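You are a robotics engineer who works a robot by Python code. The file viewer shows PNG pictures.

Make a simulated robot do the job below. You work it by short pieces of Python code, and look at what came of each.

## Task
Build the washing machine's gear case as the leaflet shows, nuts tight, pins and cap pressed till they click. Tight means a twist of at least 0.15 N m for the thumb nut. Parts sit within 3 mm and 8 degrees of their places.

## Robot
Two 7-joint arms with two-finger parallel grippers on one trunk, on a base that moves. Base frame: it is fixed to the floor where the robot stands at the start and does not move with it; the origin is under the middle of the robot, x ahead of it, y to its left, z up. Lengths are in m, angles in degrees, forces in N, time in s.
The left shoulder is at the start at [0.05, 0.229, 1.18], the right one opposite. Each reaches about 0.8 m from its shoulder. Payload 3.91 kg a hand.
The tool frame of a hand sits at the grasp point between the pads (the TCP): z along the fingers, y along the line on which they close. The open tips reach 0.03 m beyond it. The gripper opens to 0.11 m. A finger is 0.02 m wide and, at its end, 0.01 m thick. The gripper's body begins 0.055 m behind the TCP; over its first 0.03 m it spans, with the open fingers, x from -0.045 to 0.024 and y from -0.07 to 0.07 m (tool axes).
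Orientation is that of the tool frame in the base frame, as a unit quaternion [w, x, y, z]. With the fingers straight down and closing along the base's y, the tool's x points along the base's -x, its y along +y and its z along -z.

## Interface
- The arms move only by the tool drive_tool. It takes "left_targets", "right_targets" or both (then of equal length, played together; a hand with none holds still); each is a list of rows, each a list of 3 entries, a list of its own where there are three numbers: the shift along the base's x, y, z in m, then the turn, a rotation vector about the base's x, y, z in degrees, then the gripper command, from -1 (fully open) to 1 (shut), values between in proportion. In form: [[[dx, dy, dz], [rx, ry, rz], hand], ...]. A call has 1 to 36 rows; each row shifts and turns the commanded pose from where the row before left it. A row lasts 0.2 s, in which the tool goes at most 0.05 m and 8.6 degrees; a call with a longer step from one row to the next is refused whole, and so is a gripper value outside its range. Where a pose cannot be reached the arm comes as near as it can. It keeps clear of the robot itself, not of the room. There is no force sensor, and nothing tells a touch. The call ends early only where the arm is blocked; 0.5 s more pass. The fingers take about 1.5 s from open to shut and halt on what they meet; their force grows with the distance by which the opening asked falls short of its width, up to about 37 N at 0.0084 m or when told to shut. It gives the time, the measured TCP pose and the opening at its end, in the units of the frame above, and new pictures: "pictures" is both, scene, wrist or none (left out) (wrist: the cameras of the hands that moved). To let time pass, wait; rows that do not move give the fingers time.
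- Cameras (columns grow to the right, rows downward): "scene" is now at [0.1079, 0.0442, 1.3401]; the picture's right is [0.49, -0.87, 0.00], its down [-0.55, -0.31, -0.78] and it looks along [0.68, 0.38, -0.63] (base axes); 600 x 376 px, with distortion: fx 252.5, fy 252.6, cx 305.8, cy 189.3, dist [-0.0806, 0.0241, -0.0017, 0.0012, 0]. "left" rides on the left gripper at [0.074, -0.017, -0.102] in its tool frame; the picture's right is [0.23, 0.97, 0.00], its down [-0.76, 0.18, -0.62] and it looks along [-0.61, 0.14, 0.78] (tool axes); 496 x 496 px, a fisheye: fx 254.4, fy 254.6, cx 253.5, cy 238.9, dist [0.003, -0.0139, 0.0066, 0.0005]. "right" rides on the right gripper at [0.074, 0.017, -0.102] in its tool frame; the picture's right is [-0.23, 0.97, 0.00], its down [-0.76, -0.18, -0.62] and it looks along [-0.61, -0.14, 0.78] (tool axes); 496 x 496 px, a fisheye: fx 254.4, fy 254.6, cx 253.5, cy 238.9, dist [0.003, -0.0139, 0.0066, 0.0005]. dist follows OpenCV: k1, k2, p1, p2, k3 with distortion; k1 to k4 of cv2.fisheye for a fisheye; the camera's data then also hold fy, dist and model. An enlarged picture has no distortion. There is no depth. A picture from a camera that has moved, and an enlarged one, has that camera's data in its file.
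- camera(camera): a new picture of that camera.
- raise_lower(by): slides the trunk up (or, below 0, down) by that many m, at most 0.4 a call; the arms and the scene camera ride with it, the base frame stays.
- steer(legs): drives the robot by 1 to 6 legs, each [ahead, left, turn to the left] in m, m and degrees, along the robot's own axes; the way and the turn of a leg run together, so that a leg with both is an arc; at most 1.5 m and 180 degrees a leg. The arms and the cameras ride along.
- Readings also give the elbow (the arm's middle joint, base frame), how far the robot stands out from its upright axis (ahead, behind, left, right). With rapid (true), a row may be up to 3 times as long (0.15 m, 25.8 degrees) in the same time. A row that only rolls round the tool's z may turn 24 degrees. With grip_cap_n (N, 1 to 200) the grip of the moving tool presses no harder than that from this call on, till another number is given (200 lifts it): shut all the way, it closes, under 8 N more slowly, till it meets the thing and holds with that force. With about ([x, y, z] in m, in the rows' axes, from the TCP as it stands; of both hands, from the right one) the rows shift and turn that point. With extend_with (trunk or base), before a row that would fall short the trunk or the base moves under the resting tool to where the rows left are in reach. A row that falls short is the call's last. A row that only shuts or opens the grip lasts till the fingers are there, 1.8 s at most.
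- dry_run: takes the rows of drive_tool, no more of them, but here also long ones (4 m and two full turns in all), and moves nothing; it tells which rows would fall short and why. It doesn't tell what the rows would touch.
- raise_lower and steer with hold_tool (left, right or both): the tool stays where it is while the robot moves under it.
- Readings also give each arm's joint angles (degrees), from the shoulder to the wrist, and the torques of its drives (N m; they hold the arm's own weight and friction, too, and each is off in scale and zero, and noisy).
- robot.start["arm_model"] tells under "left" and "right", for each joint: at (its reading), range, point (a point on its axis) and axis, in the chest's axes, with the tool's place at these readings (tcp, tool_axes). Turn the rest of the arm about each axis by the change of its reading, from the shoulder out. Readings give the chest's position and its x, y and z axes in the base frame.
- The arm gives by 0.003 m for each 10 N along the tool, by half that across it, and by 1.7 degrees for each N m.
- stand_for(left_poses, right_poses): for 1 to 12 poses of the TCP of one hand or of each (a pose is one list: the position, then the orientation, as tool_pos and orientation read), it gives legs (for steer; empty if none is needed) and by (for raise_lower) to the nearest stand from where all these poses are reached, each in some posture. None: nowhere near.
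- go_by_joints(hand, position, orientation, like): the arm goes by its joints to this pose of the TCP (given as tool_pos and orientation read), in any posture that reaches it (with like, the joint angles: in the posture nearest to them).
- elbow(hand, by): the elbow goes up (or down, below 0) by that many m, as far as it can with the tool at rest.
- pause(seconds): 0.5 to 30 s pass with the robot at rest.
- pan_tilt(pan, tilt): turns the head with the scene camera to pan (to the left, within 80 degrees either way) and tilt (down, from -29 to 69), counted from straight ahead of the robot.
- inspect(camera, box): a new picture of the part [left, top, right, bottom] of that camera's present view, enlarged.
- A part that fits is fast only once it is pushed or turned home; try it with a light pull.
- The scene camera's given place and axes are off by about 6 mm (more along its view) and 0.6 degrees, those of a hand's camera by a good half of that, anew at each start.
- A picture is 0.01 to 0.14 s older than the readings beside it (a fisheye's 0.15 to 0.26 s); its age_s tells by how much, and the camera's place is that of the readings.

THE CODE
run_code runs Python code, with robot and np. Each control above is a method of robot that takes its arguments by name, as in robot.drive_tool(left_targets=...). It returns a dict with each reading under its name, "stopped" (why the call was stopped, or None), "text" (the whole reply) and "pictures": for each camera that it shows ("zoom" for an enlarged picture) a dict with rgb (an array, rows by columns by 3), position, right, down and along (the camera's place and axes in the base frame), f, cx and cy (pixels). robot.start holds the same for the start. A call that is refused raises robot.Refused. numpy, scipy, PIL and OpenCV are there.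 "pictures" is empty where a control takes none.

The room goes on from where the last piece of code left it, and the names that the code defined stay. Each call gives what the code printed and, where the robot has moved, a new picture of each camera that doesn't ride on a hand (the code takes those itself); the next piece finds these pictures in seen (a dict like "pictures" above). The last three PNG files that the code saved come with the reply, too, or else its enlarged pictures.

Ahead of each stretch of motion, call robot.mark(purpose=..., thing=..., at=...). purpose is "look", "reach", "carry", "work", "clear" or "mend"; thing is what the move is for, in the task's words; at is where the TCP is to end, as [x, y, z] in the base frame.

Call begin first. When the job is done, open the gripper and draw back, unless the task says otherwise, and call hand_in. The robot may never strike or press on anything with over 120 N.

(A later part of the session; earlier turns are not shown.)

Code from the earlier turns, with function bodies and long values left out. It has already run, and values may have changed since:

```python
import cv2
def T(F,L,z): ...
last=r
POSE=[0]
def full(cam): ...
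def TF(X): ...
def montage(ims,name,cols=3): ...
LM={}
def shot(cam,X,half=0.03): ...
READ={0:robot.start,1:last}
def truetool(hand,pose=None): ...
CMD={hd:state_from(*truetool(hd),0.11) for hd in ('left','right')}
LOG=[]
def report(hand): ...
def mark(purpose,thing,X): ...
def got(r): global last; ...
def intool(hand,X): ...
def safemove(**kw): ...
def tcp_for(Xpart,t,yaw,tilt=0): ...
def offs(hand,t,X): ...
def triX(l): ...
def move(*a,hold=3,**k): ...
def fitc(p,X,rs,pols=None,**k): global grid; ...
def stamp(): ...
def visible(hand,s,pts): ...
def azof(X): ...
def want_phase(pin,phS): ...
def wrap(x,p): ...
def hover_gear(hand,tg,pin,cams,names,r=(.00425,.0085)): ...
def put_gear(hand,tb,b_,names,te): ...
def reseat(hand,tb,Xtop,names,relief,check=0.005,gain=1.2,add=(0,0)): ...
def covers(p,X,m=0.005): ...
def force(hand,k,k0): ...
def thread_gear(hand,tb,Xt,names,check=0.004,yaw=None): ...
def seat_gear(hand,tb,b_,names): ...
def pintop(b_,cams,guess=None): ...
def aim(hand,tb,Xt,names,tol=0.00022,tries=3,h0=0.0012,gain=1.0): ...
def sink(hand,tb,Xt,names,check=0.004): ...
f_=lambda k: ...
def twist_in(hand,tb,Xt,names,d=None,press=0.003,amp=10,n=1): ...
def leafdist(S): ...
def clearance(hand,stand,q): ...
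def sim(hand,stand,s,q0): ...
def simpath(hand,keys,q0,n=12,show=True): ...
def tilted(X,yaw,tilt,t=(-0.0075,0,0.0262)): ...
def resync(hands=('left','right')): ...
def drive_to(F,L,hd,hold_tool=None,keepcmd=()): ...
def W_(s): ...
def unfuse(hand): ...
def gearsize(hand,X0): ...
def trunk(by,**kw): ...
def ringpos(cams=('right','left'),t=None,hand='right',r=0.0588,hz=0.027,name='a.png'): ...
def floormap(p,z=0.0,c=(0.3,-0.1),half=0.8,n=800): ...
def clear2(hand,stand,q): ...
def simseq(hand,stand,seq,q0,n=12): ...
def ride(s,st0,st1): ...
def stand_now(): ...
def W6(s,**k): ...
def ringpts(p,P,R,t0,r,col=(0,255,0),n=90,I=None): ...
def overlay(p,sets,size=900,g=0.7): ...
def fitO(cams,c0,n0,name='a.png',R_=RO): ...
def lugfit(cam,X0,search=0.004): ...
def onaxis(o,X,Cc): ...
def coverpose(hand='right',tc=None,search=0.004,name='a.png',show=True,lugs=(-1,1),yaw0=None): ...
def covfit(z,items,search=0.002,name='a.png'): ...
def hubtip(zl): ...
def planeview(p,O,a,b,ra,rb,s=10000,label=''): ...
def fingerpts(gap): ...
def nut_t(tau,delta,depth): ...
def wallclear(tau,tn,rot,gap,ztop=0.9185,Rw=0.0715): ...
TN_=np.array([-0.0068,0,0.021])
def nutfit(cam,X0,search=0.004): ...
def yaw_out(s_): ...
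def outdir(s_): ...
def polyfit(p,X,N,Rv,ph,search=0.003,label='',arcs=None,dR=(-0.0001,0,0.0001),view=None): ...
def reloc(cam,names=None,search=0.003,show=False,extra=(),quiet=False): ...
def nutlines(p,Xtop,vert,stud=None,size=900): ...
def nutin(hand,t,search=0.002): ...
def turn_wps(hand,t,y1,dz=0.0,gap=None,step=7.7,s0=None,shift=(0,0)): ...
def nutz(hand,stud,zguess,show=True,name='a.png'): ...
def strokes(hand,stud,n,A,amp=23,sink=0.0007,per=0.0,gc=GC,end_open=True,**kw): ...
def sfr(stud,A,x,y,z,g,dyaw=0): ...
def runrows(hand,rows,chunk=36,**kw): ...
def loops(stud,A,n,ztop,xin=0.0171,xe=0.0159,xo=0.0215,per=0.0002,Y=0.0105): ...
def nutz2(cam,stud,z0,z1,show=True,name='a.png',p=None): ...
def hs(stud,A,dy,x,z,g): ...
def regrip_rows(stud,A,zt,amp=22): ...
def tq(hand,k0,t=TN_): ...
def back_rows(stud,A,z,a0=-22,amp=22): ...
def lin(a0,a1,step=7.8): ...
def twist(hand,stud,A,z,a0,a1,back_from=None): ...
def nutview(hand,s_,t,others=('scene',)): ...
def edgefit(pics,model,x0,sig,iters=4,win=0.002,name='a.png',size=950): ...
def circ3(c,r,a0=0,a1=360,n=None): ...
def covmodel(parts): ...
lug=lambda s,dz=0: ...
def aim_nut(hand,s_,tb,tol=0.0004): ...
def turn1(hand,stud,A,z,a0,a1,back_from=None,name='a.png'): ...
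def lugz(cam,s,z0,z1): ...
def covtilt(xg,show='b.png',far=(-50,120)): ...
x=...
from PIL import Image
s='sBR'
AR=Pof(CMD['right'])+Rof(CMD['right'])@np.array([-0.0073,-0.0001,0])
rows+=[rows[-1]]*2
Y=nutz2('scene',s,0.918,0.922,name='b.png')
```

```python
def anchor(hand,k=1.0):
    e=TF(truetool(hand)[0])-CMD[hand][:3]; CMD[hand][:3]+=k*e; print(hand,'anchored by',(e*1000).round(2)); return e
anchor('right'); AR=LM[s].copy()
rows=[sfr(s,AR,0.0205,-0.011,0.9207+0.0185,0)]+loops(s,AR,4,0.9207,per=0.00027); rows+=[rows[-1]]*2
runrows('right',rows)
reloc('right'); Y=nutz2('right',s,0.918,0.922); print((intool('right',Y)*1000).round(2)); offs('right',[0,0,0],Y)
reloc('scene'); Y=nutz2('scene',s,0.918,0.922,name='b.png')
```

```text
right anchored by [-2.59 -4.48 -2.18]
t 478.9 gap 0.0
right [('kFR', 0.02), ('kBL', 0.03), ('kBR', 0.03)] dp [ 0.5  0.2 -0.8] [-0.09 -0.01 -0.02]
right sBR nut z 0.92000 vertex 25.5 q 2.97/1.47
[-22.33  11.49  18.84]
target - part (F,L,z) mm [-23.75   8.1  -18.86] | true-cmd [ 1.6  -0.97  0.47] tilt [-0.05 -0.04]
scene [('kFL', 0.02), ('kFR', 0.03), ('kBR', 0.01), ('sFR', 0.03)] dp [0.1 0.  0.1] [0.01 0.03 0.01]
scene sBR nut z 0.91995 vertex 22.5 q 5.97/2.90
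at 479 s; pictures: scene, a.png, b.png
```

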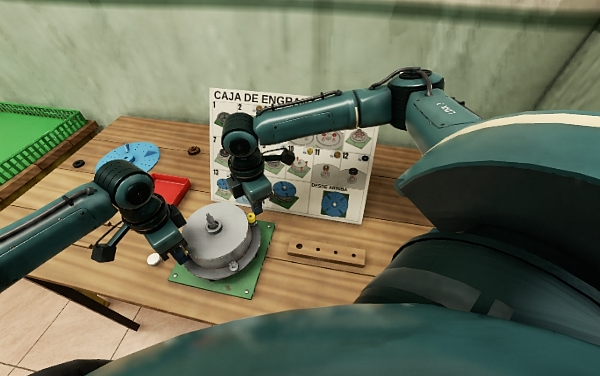

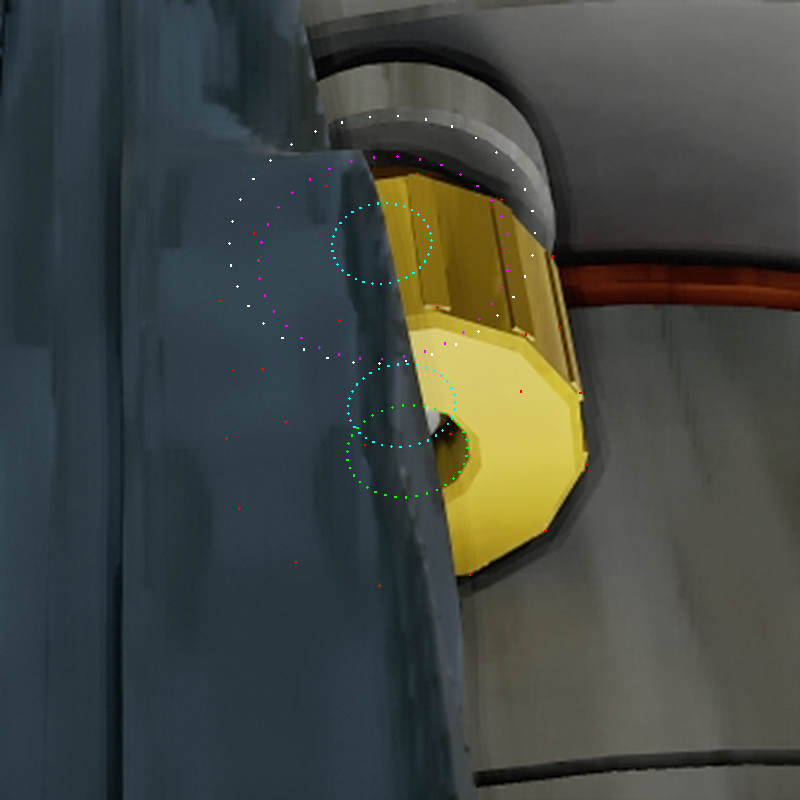

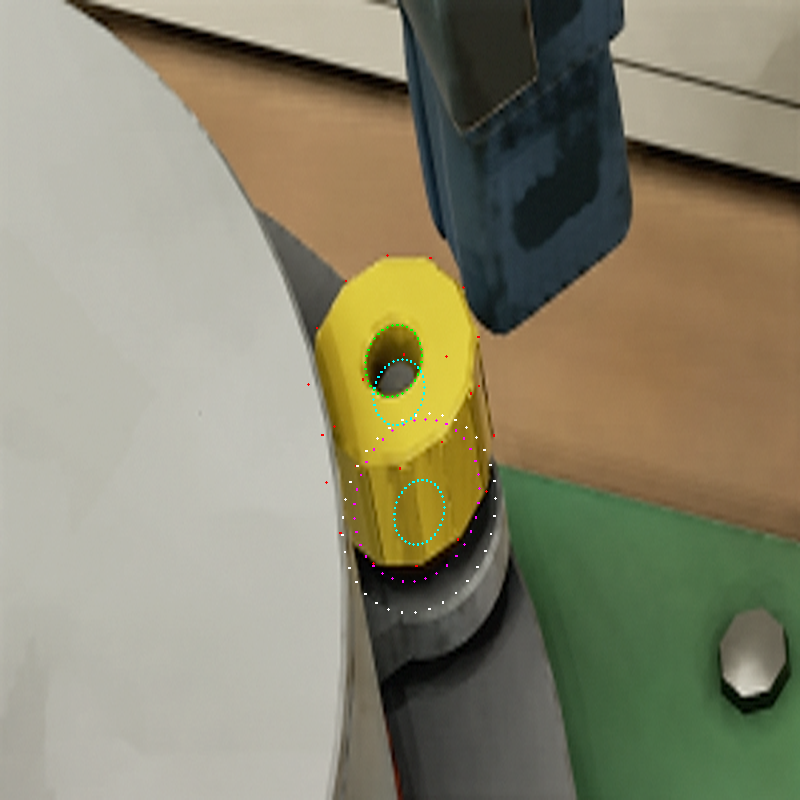

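```python
rows=loops(s,AR,2,0.9198,xin=0.0162,xe=0.0146,per=0.00027); rows+=[rows[-1]]*2
runrows('right',rows)
reloc('right'); Y=nutz2('right',s,0.918,0.922); print((intool('right',Y)*1000).round(2)); offs('right',[0,0,0],Y)
reloc('scene'); Y=nutz2('scene',s,0.918,0.922,name='b.png')
x=covtilt(x,show='c.png')
```

```text
t 482.2 gap 0.0
right [('kFR', 0.02), ('kBL', 0.03), ('kBR', 0.03)] dp [ 0.5 -0.4 -0.2] [-0.09 -0.02 -0.03]
right sBR nut z 0.91930 vertex 25.5 q 3.61/1.67
[-22.04  12.47  20.76]
target - part (F,L,z) mm [-24.26   7.23 -20.78] | true-cmd [ 2.11 -0.09  2.05] tilt [-0.01 -0.06]
scene [('kFL', 0.01), ('kFR', 0.02), ('kBR', 0.01), ('sFR', 0.02)] dp [ 0.1 -0.   0.2] [0.01 0.03 0.01]
scene sBR nut z 0.91950 vertex 22.5 q 6.11/3.01
edges 109 median mm 0.106
[-0.95 -0.85  2.47] [ 0.22  0.14 -0.17] {'sFL': 2.8, 'sFR': 2.4, 'sBL': 2.5, 'sBR': 2.1}
at 482 s; pictures: scene, a.png, b.png, c.png
```

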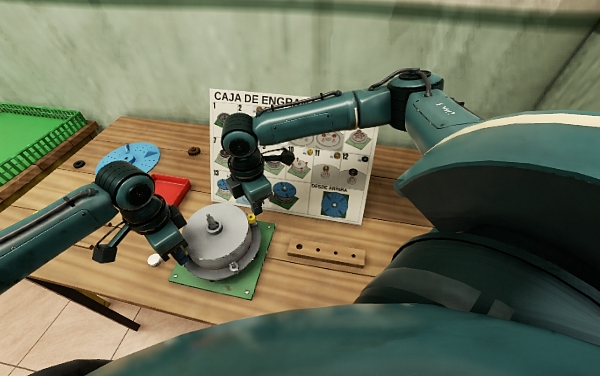

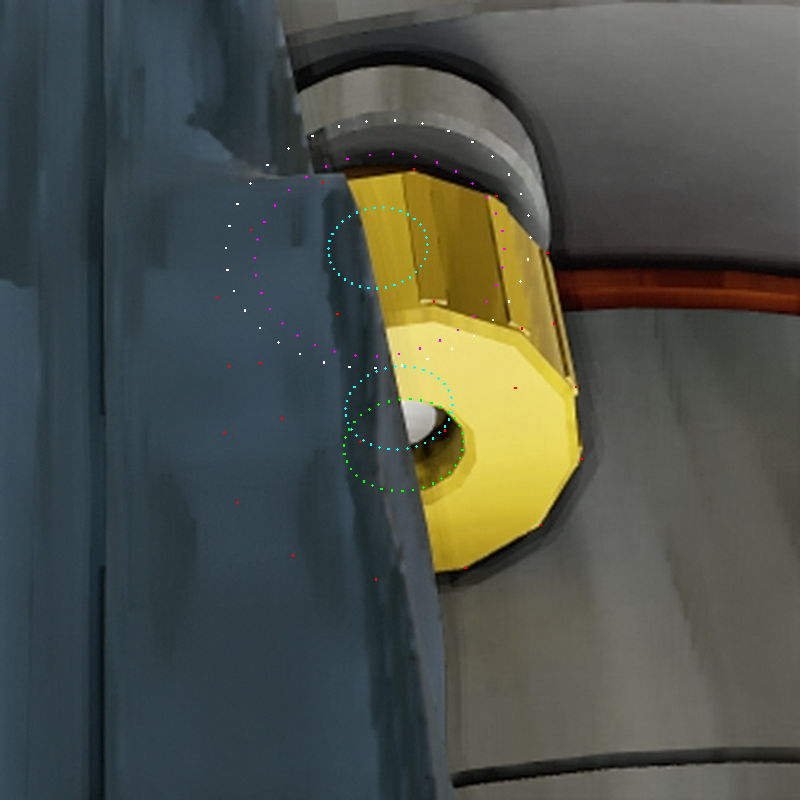

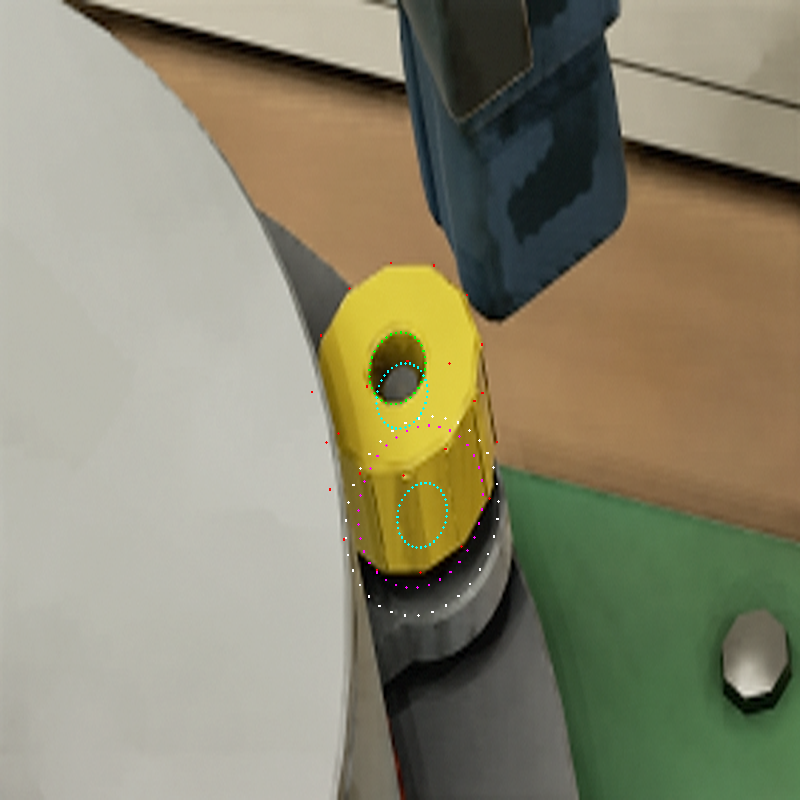

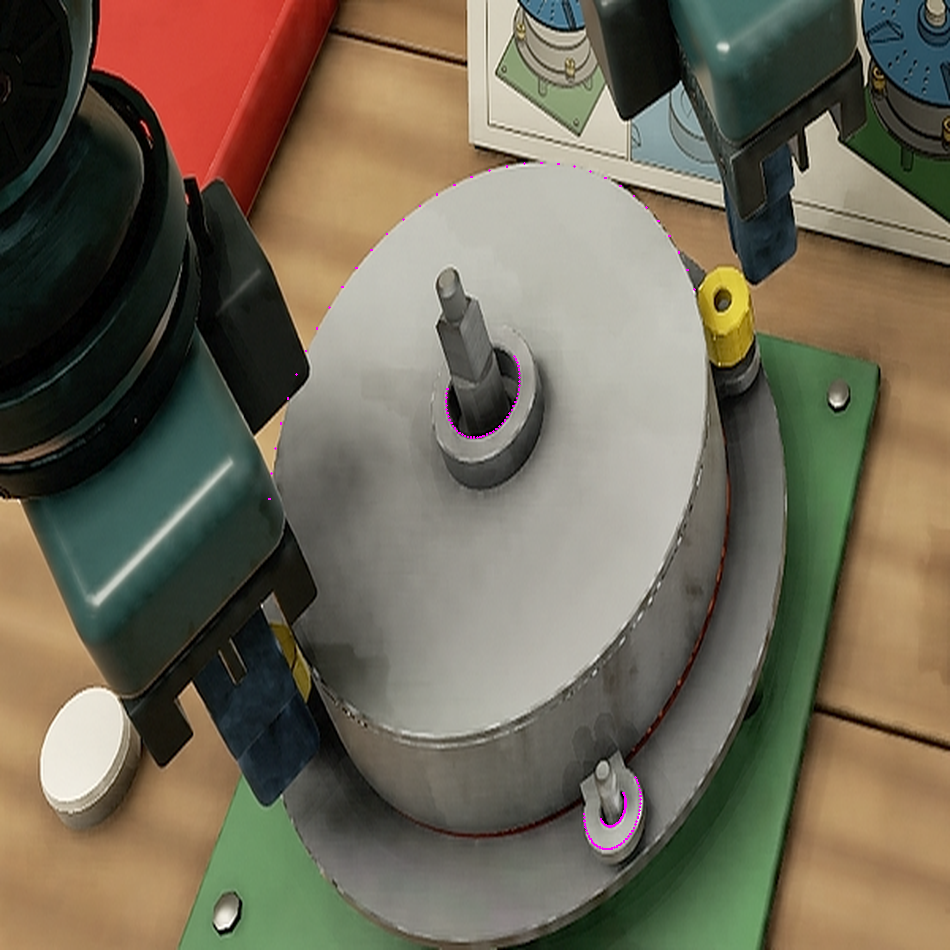

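```python
st0=stand_now(); print(st0)
qL=last['left_joint angles']; qR=last['right_joint angles']
for st in [(0.315,0.40,0,st0[3]),(0.315,0.42,-12,st0[3])]:
    print('STAND',st)
    sR=list(CMD['right'][:6]); sR[2]=1.045; sL=list(CMD['left'][:6]); sL[2]=1.045
    q=simseq('right',st0,[CMD['right'][:6],sR],qR)
    q=simseq('right',st,[ride(sR,st0,st),[0.7366,0.5689,1.0,82,0,0],[0.7366,0.5689,0.879,82,0,0],[0.7366,0.5689,1.0,82,0,0],[0.56,0.25,1.04,60,0,0],hs('sFR',LM['sFR'],0,0.007,0.96,0)[:6],hs('sFR',LM['sFR'],0,0.007,0.94,0)[:6],hs('sFR',LM['sFR'],0,0.007,1.0,0)[:6],hs('sBR',LM['sBR'],0,0.007,0.94,0)[:6],hs('sBR',LM['sBR'],17,0.007,0.94,0)[:6]],q)
    q=simseq('left',st0,[CMD['left'][:6],sL],qL)
    q=simseq('left',st,[ride(sL,st0,st),[0.67,0.744,1.0,-90,0,0],[0.67,0.744,0.879,-90,0,0],[0.67,0.744,1.0,-90,0,0],hs('sBL',LM['sBL'],0,0.007,0.96,0)[:6],hs('sBL',LM['sBL'],-17,0.007,0.94,0)[:6],hs('sFL',LM['sFL'],0,0.007,0.94,0)[:6]],q)
```

```text
(np.float64(0.31267273093948056), np.float64(-0.0935385659866945), 51.8, 1.2474)
STAND (0.315, 0.4, 0, 1.2474)
[  0.751   0.114   1.045 133.962   0.      0.   ] [ 83.  51. -84. 109.  86. -92. -24.] err 0.0002 elb [ 0.83 -0.18  1.22] {'upper': 0.065, 'fore': 0.056, 'wrist': 0.08, 'hand': 0.055, 'table': 0.163, 'wall': 0.313, 'rwall': 0.36}
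[ 0.737  0.569  1.    82.     0.     0.   ] [ 80. -17. -89.  60.  80. -89.  -5.] err 0.0001 elb [0.65 0.28 1.2 ] {'upper': 0.121, 'fore': 0.089, 'wrist': 0.059, 'hand': 0.074, 'table': 0.215, 'wall': 0.356, 'rwall': 0.497}
[ 0.737  0.569  0.879 82.     0.     0.   ] [ 68. -20. -97.  48.  74. -77. -10.] err 0.0002 elb [0.63 0.3  1.14] {'upper': 0.143, 'fore': 0.156, 'wrist': 0.266, 'hand': 0.201, 'table': 0.094, 'wall': 0.368, 'rwall': 0.816}
[ 0.737  0.569  1.    82.     0.     0.   ] [ 80. -17. -89.  60.  80. -89.  -5.] err 0.0001 elb [0.65 0.28 1.2 ] {'upper': 0.143, 'fore': 0.156, 'wrist': 0.268, 'hand': 0.204, 'table': 0.105, 'wall': 0.368, 'rwall': 0.816}
[ 0.56  0.25  1.04 60.    0.    0.  ] [ 78.  46. -83. 142.  87. -97.  35.] err 0.0185 elb [ 0.59 -0.04  1.2 ] {'upper': 0.121, 'fore': 0.13, 'wrist': 0.195, 'hand': 0.18, 'table': 0.219, 'wall': 0.383, 'rwall': 0.495}
[ 0.608  0.119  0.96  43.919  0.     0.   ] [ 58.  77. -79. 136.  70. -81.  16.] err 0.0180 elb [ 0.44 -0.13  1.2 ] {'upper': 0.205, 'fore': 0.198, 'wrist': 0.182, 'hand': 0.16, 'table': 0.175, 'wall': 0.488, 'rwall': 0.409}
[ 0.608  0.119  0.94  43.919  0.     0.   ] [ 55.  76. -80. 134.  67. -79.  16.] err 0.0000 elb [ 0.44 -0.12  1.2 ] {'upper': 0.326, 'fore': 0.196, 'wrist': 0.18, 'hand': 0.171, 'table': 0.155, 'wall': 0.488, 'rwall': 0.409}
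[ 0.608  0.119  1.    43.919  0.     0.   ] [ 62.  78. -75. 138.  78. -86.  16.] err 0.0001 elb [ 0.44 -0.13  1.21] {'upper': 0.327, 'fore': 0.197, 'wrist': 0.181, 'hand': 0.172, 'table': 0.16, 'wall': 0.488, 'rwall': 0.406}
[  0.734   0.117   0.94  133.962   0.      0.   ] [ 65.  61. -81. 108.  74. -82. -86.] err 0.0000 elb [ 0.52 -0.09  1.18] {'upper': 0.252, 'fore': 0.107, 'wrist': 0.086, 'hand': 0.066, 'table': 0.155, 'wall': 0.331, 'rwall': 0.409}
[  0.735   0.118   0.94  150.962   0.      0.   ] [  66.   60.  -82.  108.   75.  -81. -103.] err 0.0001 elb [ 0.52 -0.09  1.18] {'upper': 0.25, 'fore': 0.105, 'wrist': 0.084, 'hand': 0.056, 'table': 0.155, 'wall': 0.319, 'rwall': 0.446}
[  0.61    0.244   1.045 -34.112   0.      0.   ] [ 82.   9. -82.  86.  82. -96. -10.] err 0.0001 elb [0.33 0.35 1.21] {'upper': 0.451, 'fore': 0.178, 'wrist': 0.161, 'hand': 0.144, 'table': 0.164, 'wall': 0.489, 'rwall': 0.769}
[  0.67    0.744   1.    -90.      0.      0.   ] [ 72.  80. -82. 122.  82. -83. -48.] err 0.0000 elb [0.44 0.93 1.23] {'upper': 0.445, 'fore': 0.18, 'wrist': 0.159, 'hand': 0.147, 'table': 0.215, 'wall': 0.352, 'rwall': 0.949}
[  0.67    0.744   0.879 -90.      0.      0.   ] [ 60.  73. -91. 113.  70. -67. -46.] err 0.0000 elb [0.46 0.92 1.19] {'upper': 0.556, 'fore': 0.475, 'wrist': 0.449, 'hand': 0.431, 'table': 0.094, 'wall': 0.44, 'rwall': 1.284}
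[  0.67    0.744   1.    -90.      0.      0.   ] [ 72.  80. -82. 122.  82. -83. -48.] err 0.0000 elb [0.44 0.93 1.23] {'upper': 0.556, 'fore': 0.478, 'wrist': 0.451, 'hand': 0.433, 'table': 0.105, 'wall': 0.44, 'rwall': 1.284}
[   0.736    0.242    0.96  -136.069    0.       0.   ] [ 75. -15. -89.  61.  75. -87. -59.] err 0.0001 elb [0.65 0.53 1.17] {'upper': 0.3, 'fore': 0.076, 'wrist': 0.05, 'hand': 0.053, 'table': 0.175, 'wall': 0.327, 'rwall': 0.768}
[   0.738    0.241    0.94  -153.069    0.       0.   ] [ 74. -16. -92.  59.  75. -84. -77.] err 0.0001 elb [0.65 0.52 1.16] {'upper': 0.298, 'fore': 0.071, 'wrist': 0.045, 'hand': 0.044, 'table': 0.155, 'wall': 0.316, 'rwall': 0.767}
[  0.611   0.245   0.94  -46.112   0.      0.   ] [ 62. -12. -88.  87.  62. -96.  51.] err 0.0000 elb [0.63 0.54 1.11] {'upper': 0.301, 'fore': 0.078, 'wrist': 0.054, 'hand': 0.054, 'table': 0.155, 'wall': 0.332, 'rwall': 0.766}
STAND (0.315, 0.42, -12, 1.2474)
[  0.751   0.114   1.045 133.962   0.      0.   ] [ 83.  51. -84. 109.  86. -92. -24.] err 0.0002 elb [ 0.83 -0.18  1.22] {'upper': 0.065, 'fore': 0.056, 'wrist': 0.08, 'hand': 0.055, 'table': 0.163, 'wall': 0.313, 'rwall': 0.36}
[ 0.737  0.569  1.    82.     0.     0.   ] [ 75. -21. -84.  62.  72. -89. -10.] err 0.0304 elb [0.61 0.26 1.18] {'upper': 0.161, 'fore': 0.112, 'wrist': 0.086, 'hand': 0.082, 'table': 0.212, 'wall': 0.368, 'rwall': 0.47}
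[ 0.737  0.569  0.879 82.     0.     0.   ] [ 57. -21. -84.  55.  55. -82. -16.] err 0.0373 elb [0.58 0.26 1.1 ] {'upper': 0.171, 'fore': 0.177, 'wrist': 0.233, 'hand': 0.172, 'table': 0.089, 'wall': 0.368, 'rwall': 0.791}
[ 0.737  0.569  1.    82.     0.     0.   ] [ 75. -21. -83.  62.  72. -89. -10.] err 0.0367 elb [0.61 0.26 1.18] {'upper': 0.17, 'fore': 0.176, 'wrist': 0.237, 'hand': 0.177, 'table': 0.101, 'wall': 0.368, 'rwall': 0.791}
[ 0.56  0.25  1.04 60.    0.    0.  ] [ 81.  40. -86. 139.  84. -94.  26.] err 0.0024 elb [ 0.52 -0.05  1.21] {'upper': 0.161, 'fore': 0.162, 'wrist': 0.195, 'hand': 0.182, 'table': 0.218, 'wall': 0.383, 'rwall': 0.488}
[ 0.608  0.119  0.96  43.919  0.     0.   ] [ 72.  62. -90. 126.  74. -82.   9.] err 0.0000 elb [ 0.41 -0.11  1.2 ] {'upper': 0.268, 'fore': 0.198, 'wrist': 0.182, 'hand': 0.164, 'table': 0.175, 'wall': 0.488, 'rwall': 0.43}
[ 0.608  0.119  0.94  43.919  0.     0.   ] [ 70.  61. -92. 124.  71. -80.   9.] err 0.0000 elb [ 0.41 -0.1   1.19] {'upper': 0.353, 'fore': 0.196, 'wrist': 0.18, 'hand': 0.171, 'table': 0.155, 'wall': 0.488, 'rwall': 0.43}
[ 0.608  0.119  1.    43.919  0.     0.   ] [ 77.  63. -87. 128.  80. -86.   9.] err 0.0001 elb [ 0.41 -0.11  1.21] {'upper': 0.354, 'fore': 0.197, 'wrist': 0.181, 'hand': 0.172, 'table': 0.16, 'wall': 0.488, 'rwall': 0.427}
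[  0.734   0.117   0.94  133.962   0.      0.   ] [ 77.  44. -93.  96.  79. -79. -93.] err 0.0000 elb [ 0.5  -0.06  1.19] {'upper': 0.274, 'fore': 0.107, 'wrist': 0.086, 'hand': 0.066, 'table': 0.155, 'wall': 0.331, 'rwall': 0.43}
[  0.735   0.118   0.94  150.962   0.      0.   ] [  77.   44.  -94.   95.   80.  -78. -110.] err 0.0001 elb [ 0.5  -0.06  1.19] {'upper': 0.272, 'fore': 0.105, 'wrist': 0.084, 'hand': 0.056, 'table': 0.155, 'wall': 0.319, 'rwall': 0.475}
[  0.61    0.244   1.045 -34.112   0.      0.   ] [ 82.   9. -82.  86.  82. -96. -10.] err 0.0001 elb [0.33 0.35 1.21] {'upper': 0.451, 'fore': 0.178, 'wrist': 0.161, 'hand': 0.144, 'table': 0.164, 'wall': 0.489, 'rwall': 0.769}
[  0.67    0.744   1.    -90.      0.      0.   ] [ 69.  98. -83. 132.  83. -77. -44.] err 0.0001 elb [0.45 0.94 1.26] {'upper': 0.382, 'fore': 0.135, 'wrist': 0.111, 'hand': 0.099, 'table': 0.215, 'wall': 0.365, 'rwall': 0.883}
[  0.67    0.744   0.879 -90.      0.      0.   ] [ 58.  88. -96. 122.  67. -59. -38.] err 0.0000 elb [0.5  0.93 1.23] {'upper': 0.526, 'fore': 0.475, 'wrist': 0.449, 'hand': 0.431, 'table': 0.094, 'wall': 0.44, 'rwall': 1.284}
[  0.67    0.744   1.    -90.      0.      0.   ] [ 69.  98. -84. 132.  83. -77. -44.] err 0.0000 elb [0.45 0.94 1.26] {'upper': 0.526, 'fore': 0.478, 'wrist': 0.451, 'hand': 0.433, 'table': 0.105, 'wall': 0.44, 'rwall': 1.284}
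[   0.736    0.242    0.96  -136.069    0.       0.   ] [ 75.  -2. -88.  72.  74. -88. -50.] err 0.0002 elb [0.7  0.54 1.17] {'upper': 0.291, 'fore': 0.076, 'wrist': 0.05, 'hand': 0.053, 'table': 0.175, 'wall': 0.327, 'rwall': 0.768}
[   0.738    0.241    0.94  -153.069    0.       0.   ] [ 74.  -3. -90.  70.  74. -85. -68.] err 0.0001 elb [0.69 0.54 1.16] {'upper': 0.288, 'fore': 0.071, 'wrist': 0.045, 'hand': 0.044, 'table': 0.155, 'wall': 0.316, 'rwall': 0.767}
[  0.611   0.245   0.94  -46.112   0.      0.   ] [ 61.  -4. -84.  92.  61. -98.  58.] err 0.0000 elb [0.67 0.54 1.1 ] {'upper': 0.29, 'fore': 0.078, 'wrist': 0.054, 'hand': 0.054, 'table': 0.155, 'wall': 0.332, 'rwall': 0.766}
at 482 s; pictures: none, as the robot has not moved
```

```python
print([ (j['range']) for j in robot.start['arm_model']['right']['joints']] if 'joints' in robot.start['arm_model']['right'] else robot.start['arm_model']['right'])
for st in [(0.275,0.42,0,st0[3]),(0.29,0.44,-4,st0[3])]:
    print('STAND',st)
    q=simseq('right',st,[ride(sR,st0,st),[0.7366,0.5689,0.95,82,0,0],[0.7366,0.5689,0.879,82,0,0],[0.7366,0.5689,0.96,82,0,0],[0.56,0.25,1.0,60,0,0],hs('sFR',LM['sFR'],0,0.007,0.96,0)[:6],hs('sFR',LM['sFR'],0,0.007,0.94,0)[:6],hs('sBR',LM['sBR'],0,0.007,0.94,0)[:6],hs('sBR',LM['sBR'],17,0.007,0.94,0)[:6]],[83,51,-84,109,86,-92,-24])
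    q=simseq('left',st,[ride(sL,st0,st),[0.67,0.744,0.879,-90,0,0],[0.67,0.744,1.0,-90,0,0],hs('sBL',LM['sBL'],0,0.007,0.96,0)[:6],hs('sBL',LM['sBL'],-17,0.007,0.94,0)[:6],hs('sFL',LM['sFL'],0,0.007,0.94,0)[:6]],[82,9,-82,86,82,-96,-10])
```

```text
{'at': [109.68, -0.69, -72.46, 72.41, 104.73, -111.63, 79.07], 'range': [[-66.0, 170.0], [-23.0, 147.0], [-147.0, 147.0], [2.0, 144.0], [-164.0, 164.0], [-115.0, 115.0], [-172.0, 172.0]], 'point': [[0.05, -0.1646, 0.0], [0.05, -0.229, 0.0], [0.1376, -0.2279, 0.0313], [0.3396, -0.2062, 0.11], [0.3753, -0.1241, 0.1501], [0.4114, 0.0621, 0.2253], [0.4115, 0.0621, 0.1703]], 'axis': [[0.0, -1.0, 0.0], [0.3368, 0.0, -0.9416], [0.9415, 0.0121, 0.3368], [-0.3177, -0.3013, 0.899], [0.1773, 0.9126, 0.3685], [0.9816, -0.1909, 0.0002], [0.0002, -0.0002, -1.0]], 'slides': [False, False, False, False, False, False, False], 'tcp': [0.4115, 0.062, 0.0353], 'tool_axes': [[-1.0, 0.0012, -0.0002], [0.0012, 1.0, -0.0002], [0.0002, -0.0002, -1.0]]}
STAND (0.275, 0.42, 0, 1.2474)
[ 0.737  0.569  0.95  82.     0.     0.   ] [ 76. -17. -91.  50.  77. -84. -14.] err 0.0001 elb [0.61 0.3  1.18] {'upper': 0.154, 'fore': 0.109, 'wrist': 0.082, 'hand': 0.082, 'table': 0.165, 'wall': 0.368, 'rwall': 0.517}
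[ 0.737  0.569  0.879 82.     0.     0.   ] [ 69. -20. -95.  40.  75. -77. -19.] err 0.0002 elb [0.59 0.32 1.14] {'upper': 0.183, 'fore': 0.195, 'wrist': 0.266, 'hand': 0.201, 'table': 0.094, 'wall': 0.368, 'rwall': 0.836}
[ 0.737  0.569  0.96  82.     0.     0.   ] [ 77. -17. -90.  51.  78. -85. -14.] err 0.0001 elb [0.61 0.3  1.18] {'upper': 0.181, 'fore': 0.193, 'wrist': 0.267, 'hand': 0.203, 'table': 0.101, 'wall': 0.368, 'rwall': 0.833}
[ 0.56  0.25  1.   60.    0.    0.  ] [ 75.  54. -89. 139.  76. -89.  26.] err 0.0001 elb [ 0.52 -0.05  1.2 ] {'upper': 0.154, 'fore': 0.155, 'wrist': 0.191, 'hand': 0.177, 'table': 0.179, 'wall': 0.383, 'rwall': 0.487}
[ 0.608  0.119  0.96  43.919  0.     0.   ] [ 71.  75. -90. 127.  75. -78.   9.] err 0.0000 elb [ 0.42 -0.1   1.22] {'upper': 0.268, 'fore': 0.198, 'wrist': 0.181, 'hand': 0.163, 'table': 0.175, 'wall': 0.488, 'rwall': 0.431}
[ 0.608  0.119  0.94  43.919  0.     0.   ] [ 69.  74. -92. 126.  72. -76.  10.] err 0.0000 elb [ 0.42 -0.1   1.21] {'upper': 0.349, 'fore': 0.196, 'wrist': 0.18, 'hand': 0.171, 'table': 0.155, 'wall': 0.488, 'rwall': 0.431}
[  0.734   0.117   0.94  133.962   0.      0.   ] [ 76.  58. -93.  98.  81. -77. -93.] err 0.0000 elb [ 0.5  -0.06  1.2 ] {'upper': 0.272, 'fore': 0.107, 'wrist': 0.086, 'hand': 0.066, 'table': 0.155, 'wall': 0.331, 'rwall': 0.436}
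[  0.735   0.118   0.94  150.962   0.      0.   ] [  77.   57.  -93.   97.   81.  -76. -110.] err 0.0001 elb [ 0.5  -0.06  1.2 ] {'upper': 0.27, 'fore': 0.105, 'wrist': 0.084, 'hand': 0.056, 'table': 0.155, 'wall': 0.319, 'rwall': 0.475}
[  0.67    0.744   0.879 -90.      0.      0.   ] [ 63.  66. -90. 106.  72. -69. -46.] err 0.0000 elb [0.46 0.92 1.18] {'upper': 0.474, 'fore': 0.204, 'wrist': 0.186, 'hand': 0.176, 'table': 0.094, 'wall': 0.388, 'rwall': 0.967}
[  0.67    0.744   1.    -90.      0.      0.   ] [ 75.  71. -83. 115.  82. -85. -46.] err 0.0002 elb [0.44 0.94 1.22] {'upper': 0.598, 'fore': 0.478, 'wrist': 0.451, 'hand': 0.433, 'table': 0.105, 'wall': 0.44, 'rwall': 1.284}
[   0.736    0.242    0.96  -136.069    0.       0.   ] [ 77. -21. -90.  46.  78. -83. -69.] err 0.0072 elb [0.6  0.52 1.18] {'upper': 0.318, 'fore': 0.081, 'wrist': 0.054, 'hand': 0.054, 'table': 0.174, 'wall': 0.33, 'rwall': 0.774}
[   0.738    0.241    0.94  -153.069    0.       0.   ] [ 74. -21. -90.  45.  75. -82. -86.] err 0.0104 elb [0.6  0.52 1.17] {'upper': 0.318, 'fore': 0.077, 'wrist': 0.051, 'hand': 0.052, 'table': 0.154, 'wall': 0.321, 'rwall': 0.774}
[  0.611   0.245   0.94  -46.112   0.      0.   ] [ 65. -16. -87.  75.  64. -93.  44.] err 0.0065 elb [0.59 0.54 1.12] {'upper': 0.319, 'fore': 0.082, 'wrist': 0.057, 'hand': 0.055, 'table': 0.154, 'wall': 0.335, 'rwall': 0.77}
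STAND (0.29, 0.44, -4, 1.2474)
[ 0.737  0.569  0.95  82.     0.     0.   ] [ 75. -17. -91.  56.  77. -84. -13.] err 0.0002 elb [0.61 0.3  1.17] {'upper': 0.154, 'fore': 0.109, 'wrist': 0.083, 'hand': 0.083, 'table': 0.165, 'wall': 0.368, 'rwall': 0.518}
[ 0.737  0.569  0.879 82.     0.     0.   ] [ 68. -20. -96.  47.  74. -77. -17.] err 0.0002 elb [0.6  0.31 1.14] {'upper': 0.177, 'fore': 0.189, 'wrist': 0.266, 'hand': 0.201, 'table': 0.094, 'wall': 0.368, 'rwall': 0.833}
[ 0.737  0.569  0.96  82.     0.     0.   ] [ 76. -17. -91.  56.  77. -85. -12.] err 0.0001 elb [0.61 0.3  1.18] {'upper': 0.175, 'fore': 0.187, 'wrist': 0.267, 'hand': 0.203, 'table': 0.101, 'wall': 0.368, 'rwall': 0.831}
[ 0.56  0.25  1.   60.    0.    0.  ] [ 76.  54. -90. 140.  76. -89.  22.] err 0.0001 elb [ 0.5  -0.04  1.2 ] {'upper': 0.154, 'fore': 0.156, 'wrist': 0.191, 'hand': 0.177, 'table': 0.179, 'wall': 0.383, 'rwall': 0.491}
[ 0.608  0.119  0.96  43.919  0.     0.   ] [ 72.  74. -91. 126.  75. -78.   5.] err 0.0000 elb [ 0.4  -0.09  1.21] {'upper': 0.287, 'fore': 0.198, 'wrist': 0.181, 'hand': 0.163, 'table': 0.175, 'wall': 0.488, 'rwall': 0.444}
[ 0.608  0.119  0.94  43.919  0.     0.   ] [ 70.  73. -92. 124.  73. -76.   6.] err 0.0000 elb [ 0.41 -0.09  1.21] {'upper': 0.364, 'fore': 0.196, 'wrist': 0.18, 'hand': 0.171, 'table': 0.155, 'wall': 0.488, 'rwall': 0.444}
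[  0.734   0.117   0.94  133.962   0.      0.   ] [ 77.  55. -93.  96.  81. -77. -96.] err 0.0000 elb [ 0.49 -0.05  1.2 ] {'upper': 0.281, 'fore': 0.107, 'wrist': 0.086, 'hand': 0.066, 'table': 0.155, 'wall': 0.331, 'rwall': 0.448}
[  0.735   0.118   0.94  150.962   0.      0.   ] [  77.   55.  -94.   96.   81.  -77. -112.] err 0.0001 elb [ 0.49 -0.05  1.2 ] {'upper': 0.28, 'fore': 0.105, 'wrist': 0.084, 'hand': 0.056, 'table': 0.155, 'wall': 0.319, 'rwall': 0.487}
[  0.67    0.744   0.879 -90.      0.      0.   ] [ 61.  71. -92. 113.  69. -68. -40.] err 0.0000 elb [0.48 0.94 1.19] {'upper': 0.459, 'fore': 0.192, 'wrist': 0.173, 'hand': 0.162, 'table': 0.094, 'wall': 0.38, 'rwall': 0.957}
[  0.67    0.744   1.    -90.      0.      0.   ] [ 73.  77. -83. 122.  82. -84. -41.] err 0.0000 elb [0.46 0.96 1.22] {'upper': 0.587, 'fore': 0.478, 'wrist': 0.451, 'hand': 0.433, 'table': 0.105, 'wall': 0.44, 'rwall': 1.284}
[   0.736    0.242    0.96  -136.069    0.       0.   ] [ 76. -21. -89.  46.  77. -85. -65.] err 0.0001 elb [0.62 0.52 1.18] {'upper': 0.306, 'fore': 0.076, 'wrist': 0.05, 'hand': 0.053, 'table': 0.175, 'wall': 0.327, 'rwall': 0.768}
[   0.738    0.241    0.94  -153.069    0.       0.   ] [ 74. -21. -90.  44.  75. -83. -83.] err 0.0021 elb [0.62 0.52 1.17] {'upper': 0.305, 'fore': 0.072, 'wrist': 0.046, 'hand': 0.045, 'table': 0.155, 'wall': 0.317, 'rwall': 0.767}
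[  0.611   0.245   0.94  -46.112   0.      0.   ] [ 64. -15. -87.  76.  64. -93.  48.] err 0.0001 elb [0.61 0.55 1.12] {'upper': 0.307, 'fore': 0.078, 'wrist': 0.054, 'hand': 0.054, 'table': 0.155, 'wall': 0.332, 'rwall': 0.766}
at 482 s; pictures: none, as the robot has not moved
```

```python
uL=TF(outdir('sFL')); uR=TF(outdir('sBR'))
mark('clear','thumb nut',T(0.745,0.114,1.04))
safemove(left=[dict(dF=0.002*uL[0],dL=0.002*uL[1],dz=0.03,v=0.02),dict(z=1.04,gap=0.034)],right=[dict(dF=0.002*uR[0],dL=0.002*uR[1],dz=0.03,v=0.02),dict(F=0.745,z=1.04,gap=0.034)],hold=0,smooth=1.5)
mark('reach','thumb nut',T(0.7366,0.5689,0.879))
r=drive_to(0.315,0.52,0)
r=robot.pan_tilt(pan=10,tilt=52); got(r); stamp()
```

```text
8 rows: every row is in reach
left cmd [  0.6083   0.2457   1.04   -34.1124   0.       0.       0.034 ] | meas-cmd mm [ 0.7 -1.7  1.2] deg [ 0.4 -0.1  0.7] gap 0.0344 q [81, 9, -82, 86, 80, -96, -10]
right cmd [  0.745    0.113    1.04   133.9624   0.       0.       0.034 ] | meas-cmd mm [1.4 0.4 1.8] deg [-0.   0.  -0.2] gap 0.0340 q [83, 51, -84, 110, 86, -92, -24]
leg [  0.28   0.57 -51.8 ]
['cut short: leg 1'] None stand [0.3046 0.5181 0.    ] 1.1000000000000014 t 489.1
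left cmd [  0.7593   0.4991   1.0408 -84.7882   0.       0.6306   0.034 ] | meas-cmd mm [0. 0. 0.] deg [0.  0.2 0. ] gap 0.0344 q [81, 9, -82, 86, 80, -96, -10]
right cmd [ 0.7457  0.3094  1.0406 83.1628  0.      0.      0.034 ] | meas-cmd mm [0. 0. 0.] deg [ 0.  -0.  -0.2] gap 0.0340 q [83, 51, -84, 110, 86, -92, -24]
elbows [0.6562 0.7792 1.2064] [0.5735 0.0646 1.2207]
at 491 s; pictures: scene
```

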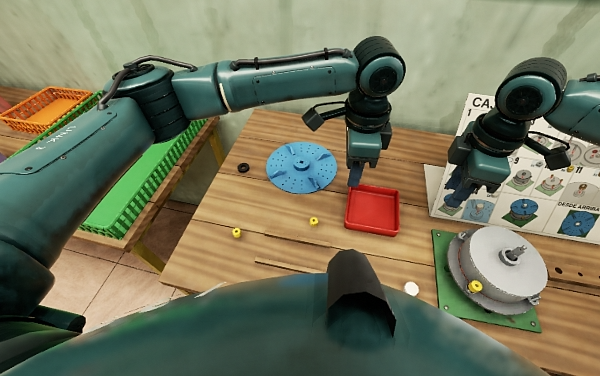

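```python
print(LOG[-1]); 
reloc('scene',show=False); reloc('right'); reloc('left')
ims=[full(c)['rgb'] for c in ('left','right')]
Image.fromarray(np.hstack([cv2.resize(i,None,fx=1.6,fy=1.6,interpolation=cv2.INTER_CUBIC) for i in ims])).save('b.png')
z=robot.inspect(camera='scene',box=[60,120,330,370])['pictures']['zoom']; Image.fromarray(z['rgb']).save('a.png')
```

```text
time_s: 489.1
left_tool_pos: [0.5209, 0.7445, 1.0408]
left_orientation: [0.004, 0.523, 0.852, 0.004]
left_finger_gap: 0.0344
left_joint angles: [81.1, 9.1, -82.2, 85.6, 80.2, -95.5, -10.4]
left_joint torques: [13.61, -0.97, 6.76, -0.18, 0.05, 0.05, 0.01]
left_elbow: [0.3216, 0.9666, 1.2064]
right_tool_pos: [0.5785, 0.5632, 1.0406]
right_orientation: [-0.001, 0.793, -0.61, 0.001]
right_finger_gap: 0.034
right_joint angles: [82.7, 51.4, -84.2, 109.8, 85.6, -91.6, -24.0]
right_joint torques: [11.56, 0.17, 5.87, -0.21, -0.11, -0.04, -0.16]
right_elbow: [0.509, 0.2721, 1.2207]
trunk travel left (down, up): [-0.469, 0.034]
robot x, y, heading: [0.0914, 0.594, 22.8]
stands out: [0.509, 0.295, 0.317, 0.522]
chest position: [0.0946, 0.595, 1.2501]
chest axes: [[0.9217, 0.388, 0.0001], [-0.388, 0.9217, -0.0002], [-0.0002, 0.0002, 1.0]]
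head pan, tilt: [-41.9, 48.0]
cut short: leg 1
scene [('kFL', 0.02), ('kFR', 0.01), ('kBL', 0.01), ('sFR', 0.02)] dp [-0.3  0.  -0.1] [-0.01  0.03  0.03]
right [('kFL', 0.03), ('kBL', 0.02), ('sFL', 0.02), ('sBL', 0.02)] dp [-0.   0.7  0.5] [-0.02 -0.02  0.03]
left [('kFL', 0.01)] dp [ 0.6  0.2 -0.5] [ 0.04 -0.02  0.02]
at 491 s; pictures: b.png, a.png
```

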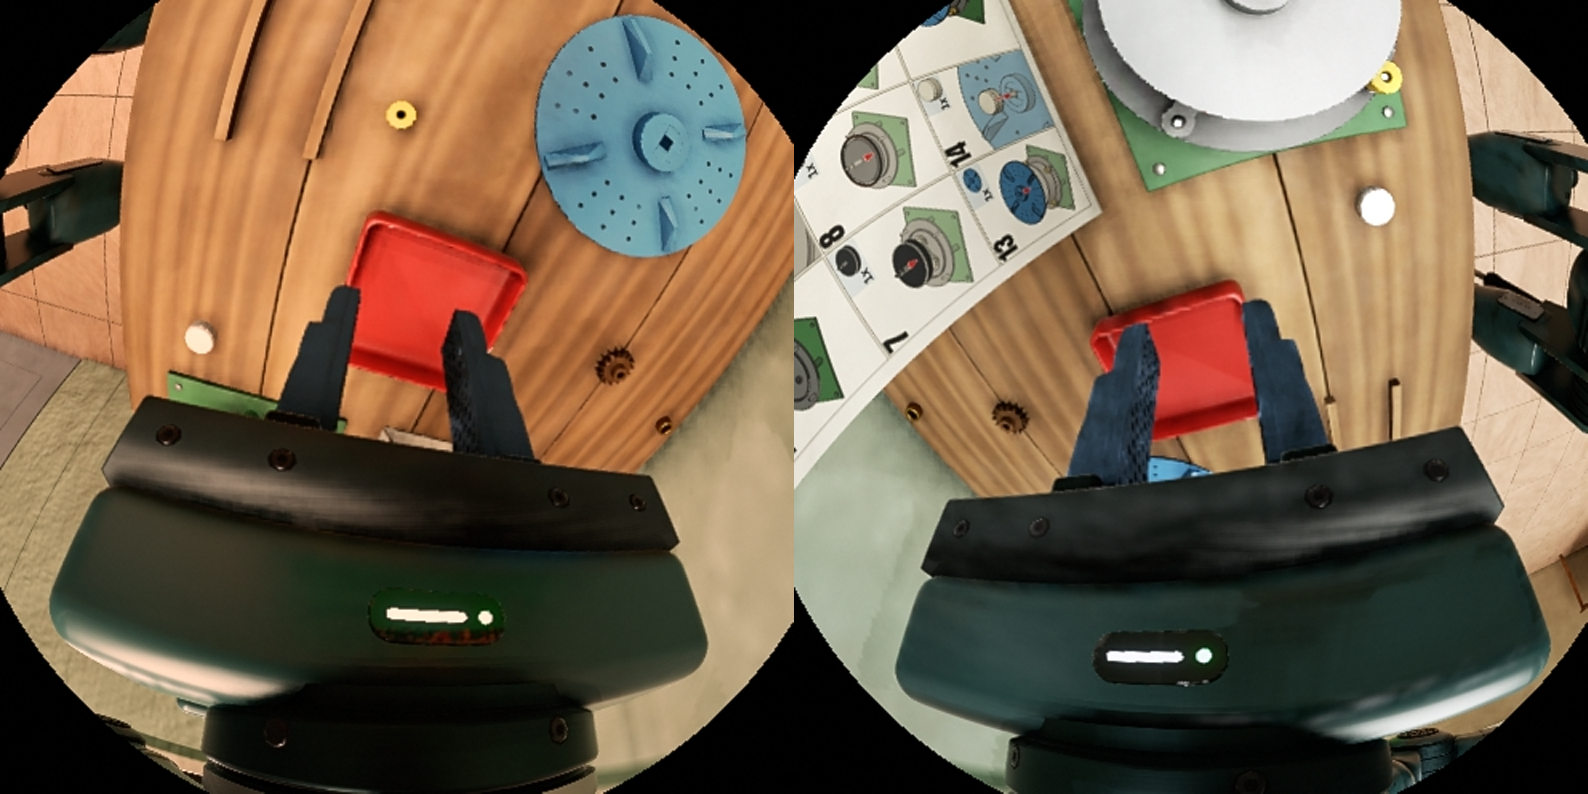

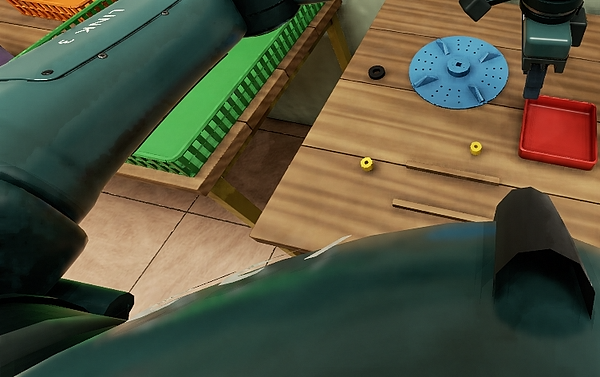

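```python
out=[];l={}
for n,cams in (('nutB',('left','scene')),('nutC',('scene','left'))):
    for cam in cams:
        try:
            p,X,rr,vert,amp,im=nutfit(cam,LM[n]); print(n,cam,(TF(X)*1000).round(2),np.round(rr,4),'vertex %.1f amp %.5f'%(vert,amp)); out.append(im); l[n,cam]=(p,X)
        except Exception as e: print(n,cam,e)
montage(out,'a.png',4); print((TF(triX([l['nutB','left'],l['nutB','scene']]))*1000).round(2))
```

```text
nutB left [736.9  569.04 857.5 ] [0.0032 0.0096] vertex 2.2 amp 0.00022
nutB scene [736.33 569.12 857.5 ] [0.0033 0.0095] vertex 2.7 amp 0.00014
nutC scene [670.34 744.31 857.34] [0.0033 0.0096] vertex 2.0 amp 0.00012
nutC left -62 is not a number from 0 to 496
tri [0.7369 0.5691 0.8566] resid mm [0.08 0.08]
[736.89 569.11 856.58]
at 491 s; pictures: a.png
```

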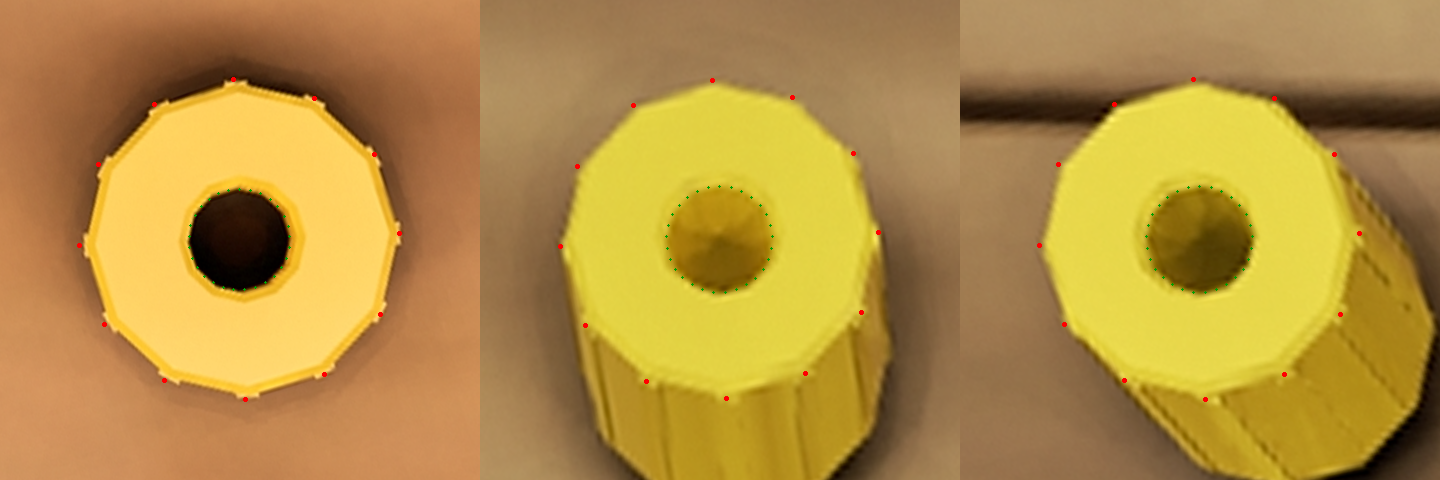

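```python
XB=T(0.7369,0.5691,0.8575); XC=T(0.6705,0.7443,0.8575)
pB=TF(tcp_for(XB,TN_,77)); pC=TF(tcp_for(XC,TN_,-103)); print(pB,pC)
mark('reach','thumb nut',T(*pB))
safemove(right=[dict(F=pB[0],L=pB[1]-0.01,z=0.93,yaw=77,tilt=0,roll=0,gap=0.03),dict(L=pB[1],z=pB[2]+0.014,v=0.015)],left=[dict(F=pC[0],L=pC[1]-0.01,z=0.93,yaw=-103,tilt=0,roll=0,gap=0.03),dict(L=pC[1],z=pC[2]+0.014,v=0.015)])
out=[];XN={}
for hand,X0 in (('right',XB),('left',XC)):
    p,X,rr,vert,amp,im=nutfit(hand,X0); print(hand,(TF(X)*1000).round(2),np.round(rr,4),'vertex %.1f amp %.5f'%(vert,amp)); out.append(im); XN[hand]=X; offs(hand,TN_,X)
montage(out,'a.png',4)
```

```text
[0.7354 0.5625 0.8785] [0.672  0.7509 0.8785]
15 rows: every row is in reach
left cmd [   0.672     0.7509    0.8925 -103.        0.        0.        0.03  ] | meas-cmd mm [ 0.2  1.3 -0.6] deg [ 0.2 -0.3  0. ] gap 0.0305 q [64, 56, -92, 115, 66, -76, -41]
right cmd [ 0.7354  0.5625  0.8925 77.      0.      0.      0.03  ] | meas-cmd mm [-0.4 -0.1  3.1] deg [ 0.1  0.1 -0.1] gap 0.0299 q [69, 6, -93, 81, 70, -81, 0]
right [736.55 567.7  857.5 ] [0.0038 0.009 ] vertex 2.1 amp 0.00012
target - part (F,L,z) mm [ -0.06  -1.53 -14.95] | true-cmd [-0.31  0.13  0.95] tilt [ 0.01 -0.03]
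left [670.72 744.43 857.5 ] [0.0033 0.0096] vertex 2.3 amp 0.00014
target - part (F,L,z) mm [  0.04  -0.22 -13.74] | true-cmd [ 0.15  0.31 -0.24] tilt [-0.13  0.  ]
at 494 s; pictures: scene, a.png
```

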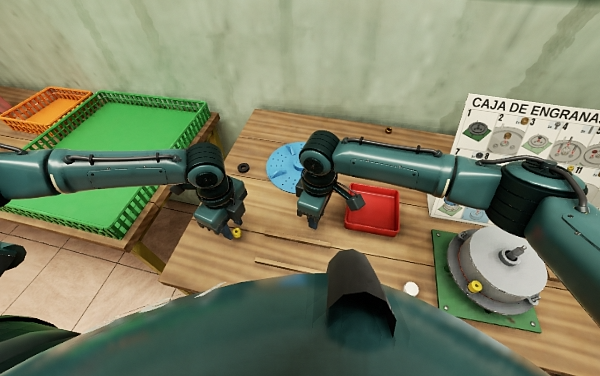

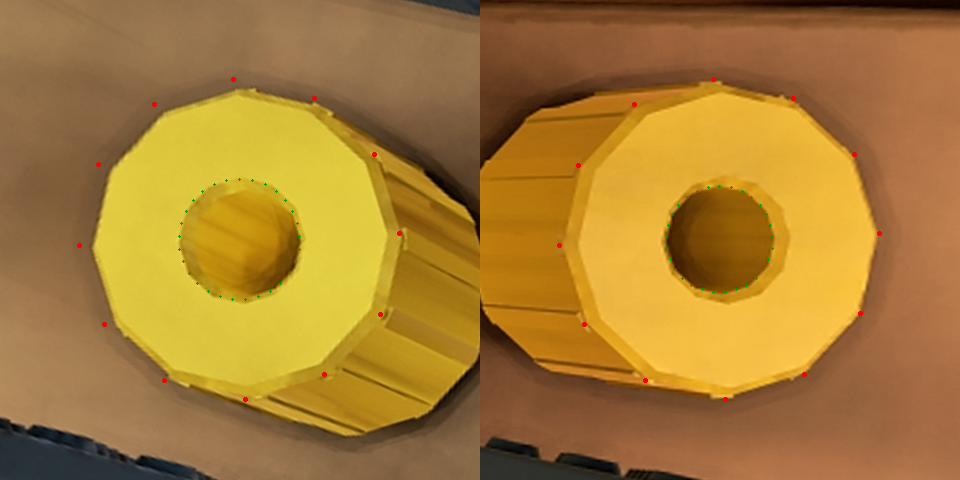

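```python
move(right=[dict(dL=-0.0004,z=pB[2]-0.0012,v=0.007)],left=[dict(dL=-0.0002,z=pC[2],v=0.007)],smooth=1)
out=[]
for hand,X0 in (('right',XB),('left',XC)):
    p=shot(hand,X0,0.016); X,rr,ov=fitc(p,X0,[0.0033],[0],search=0.003,win=0.0003); print(hand,(TF(X)*1000).round(2),np.round(rr,4)); out.append(nutlines(p,X,2.2,None,700)); XN[hand]=X; offs(hand,TN_,X)
montage(out,'a.png',4)
```

```text
left cmd [   0.672     0.7507    0.8785 -103.        0.        0.        0.03  ] | meas-cmd mm [ 1.2 -0.3 -2.3] deg [ 0.2 -0.2  0. ] gap 0.0305 q [62, 55, -92, 113, 64, -74, -42]
right cmd [ 0.7354  0.5621  0.8773 77.      0.      0.      0.03  ] | meas-cmd mm [0.6 1.3 0.5] deg [ 0.1  0.1 -0.1] gap 0.0299 q [67, 6, -94, 79, 69, -80, 0]
right [736.85 568.66 857.5 ] [0.0033]
target - part (F,L,z) mm [-0.   -0.34  0.98] | true-cmd [-0.06  0.29  0.22] tilt [ 0.03 -0.04]
left [670.16 743.68 857.5 ] [0.0034]
target - part (F,L,z) mm [-0.78 -0.55  0.68] | true-cmd [ 0.43  0.11 -0.67] tilt [-0.09 -0.  ]
at 495 s; pictures: scene, a.png
```

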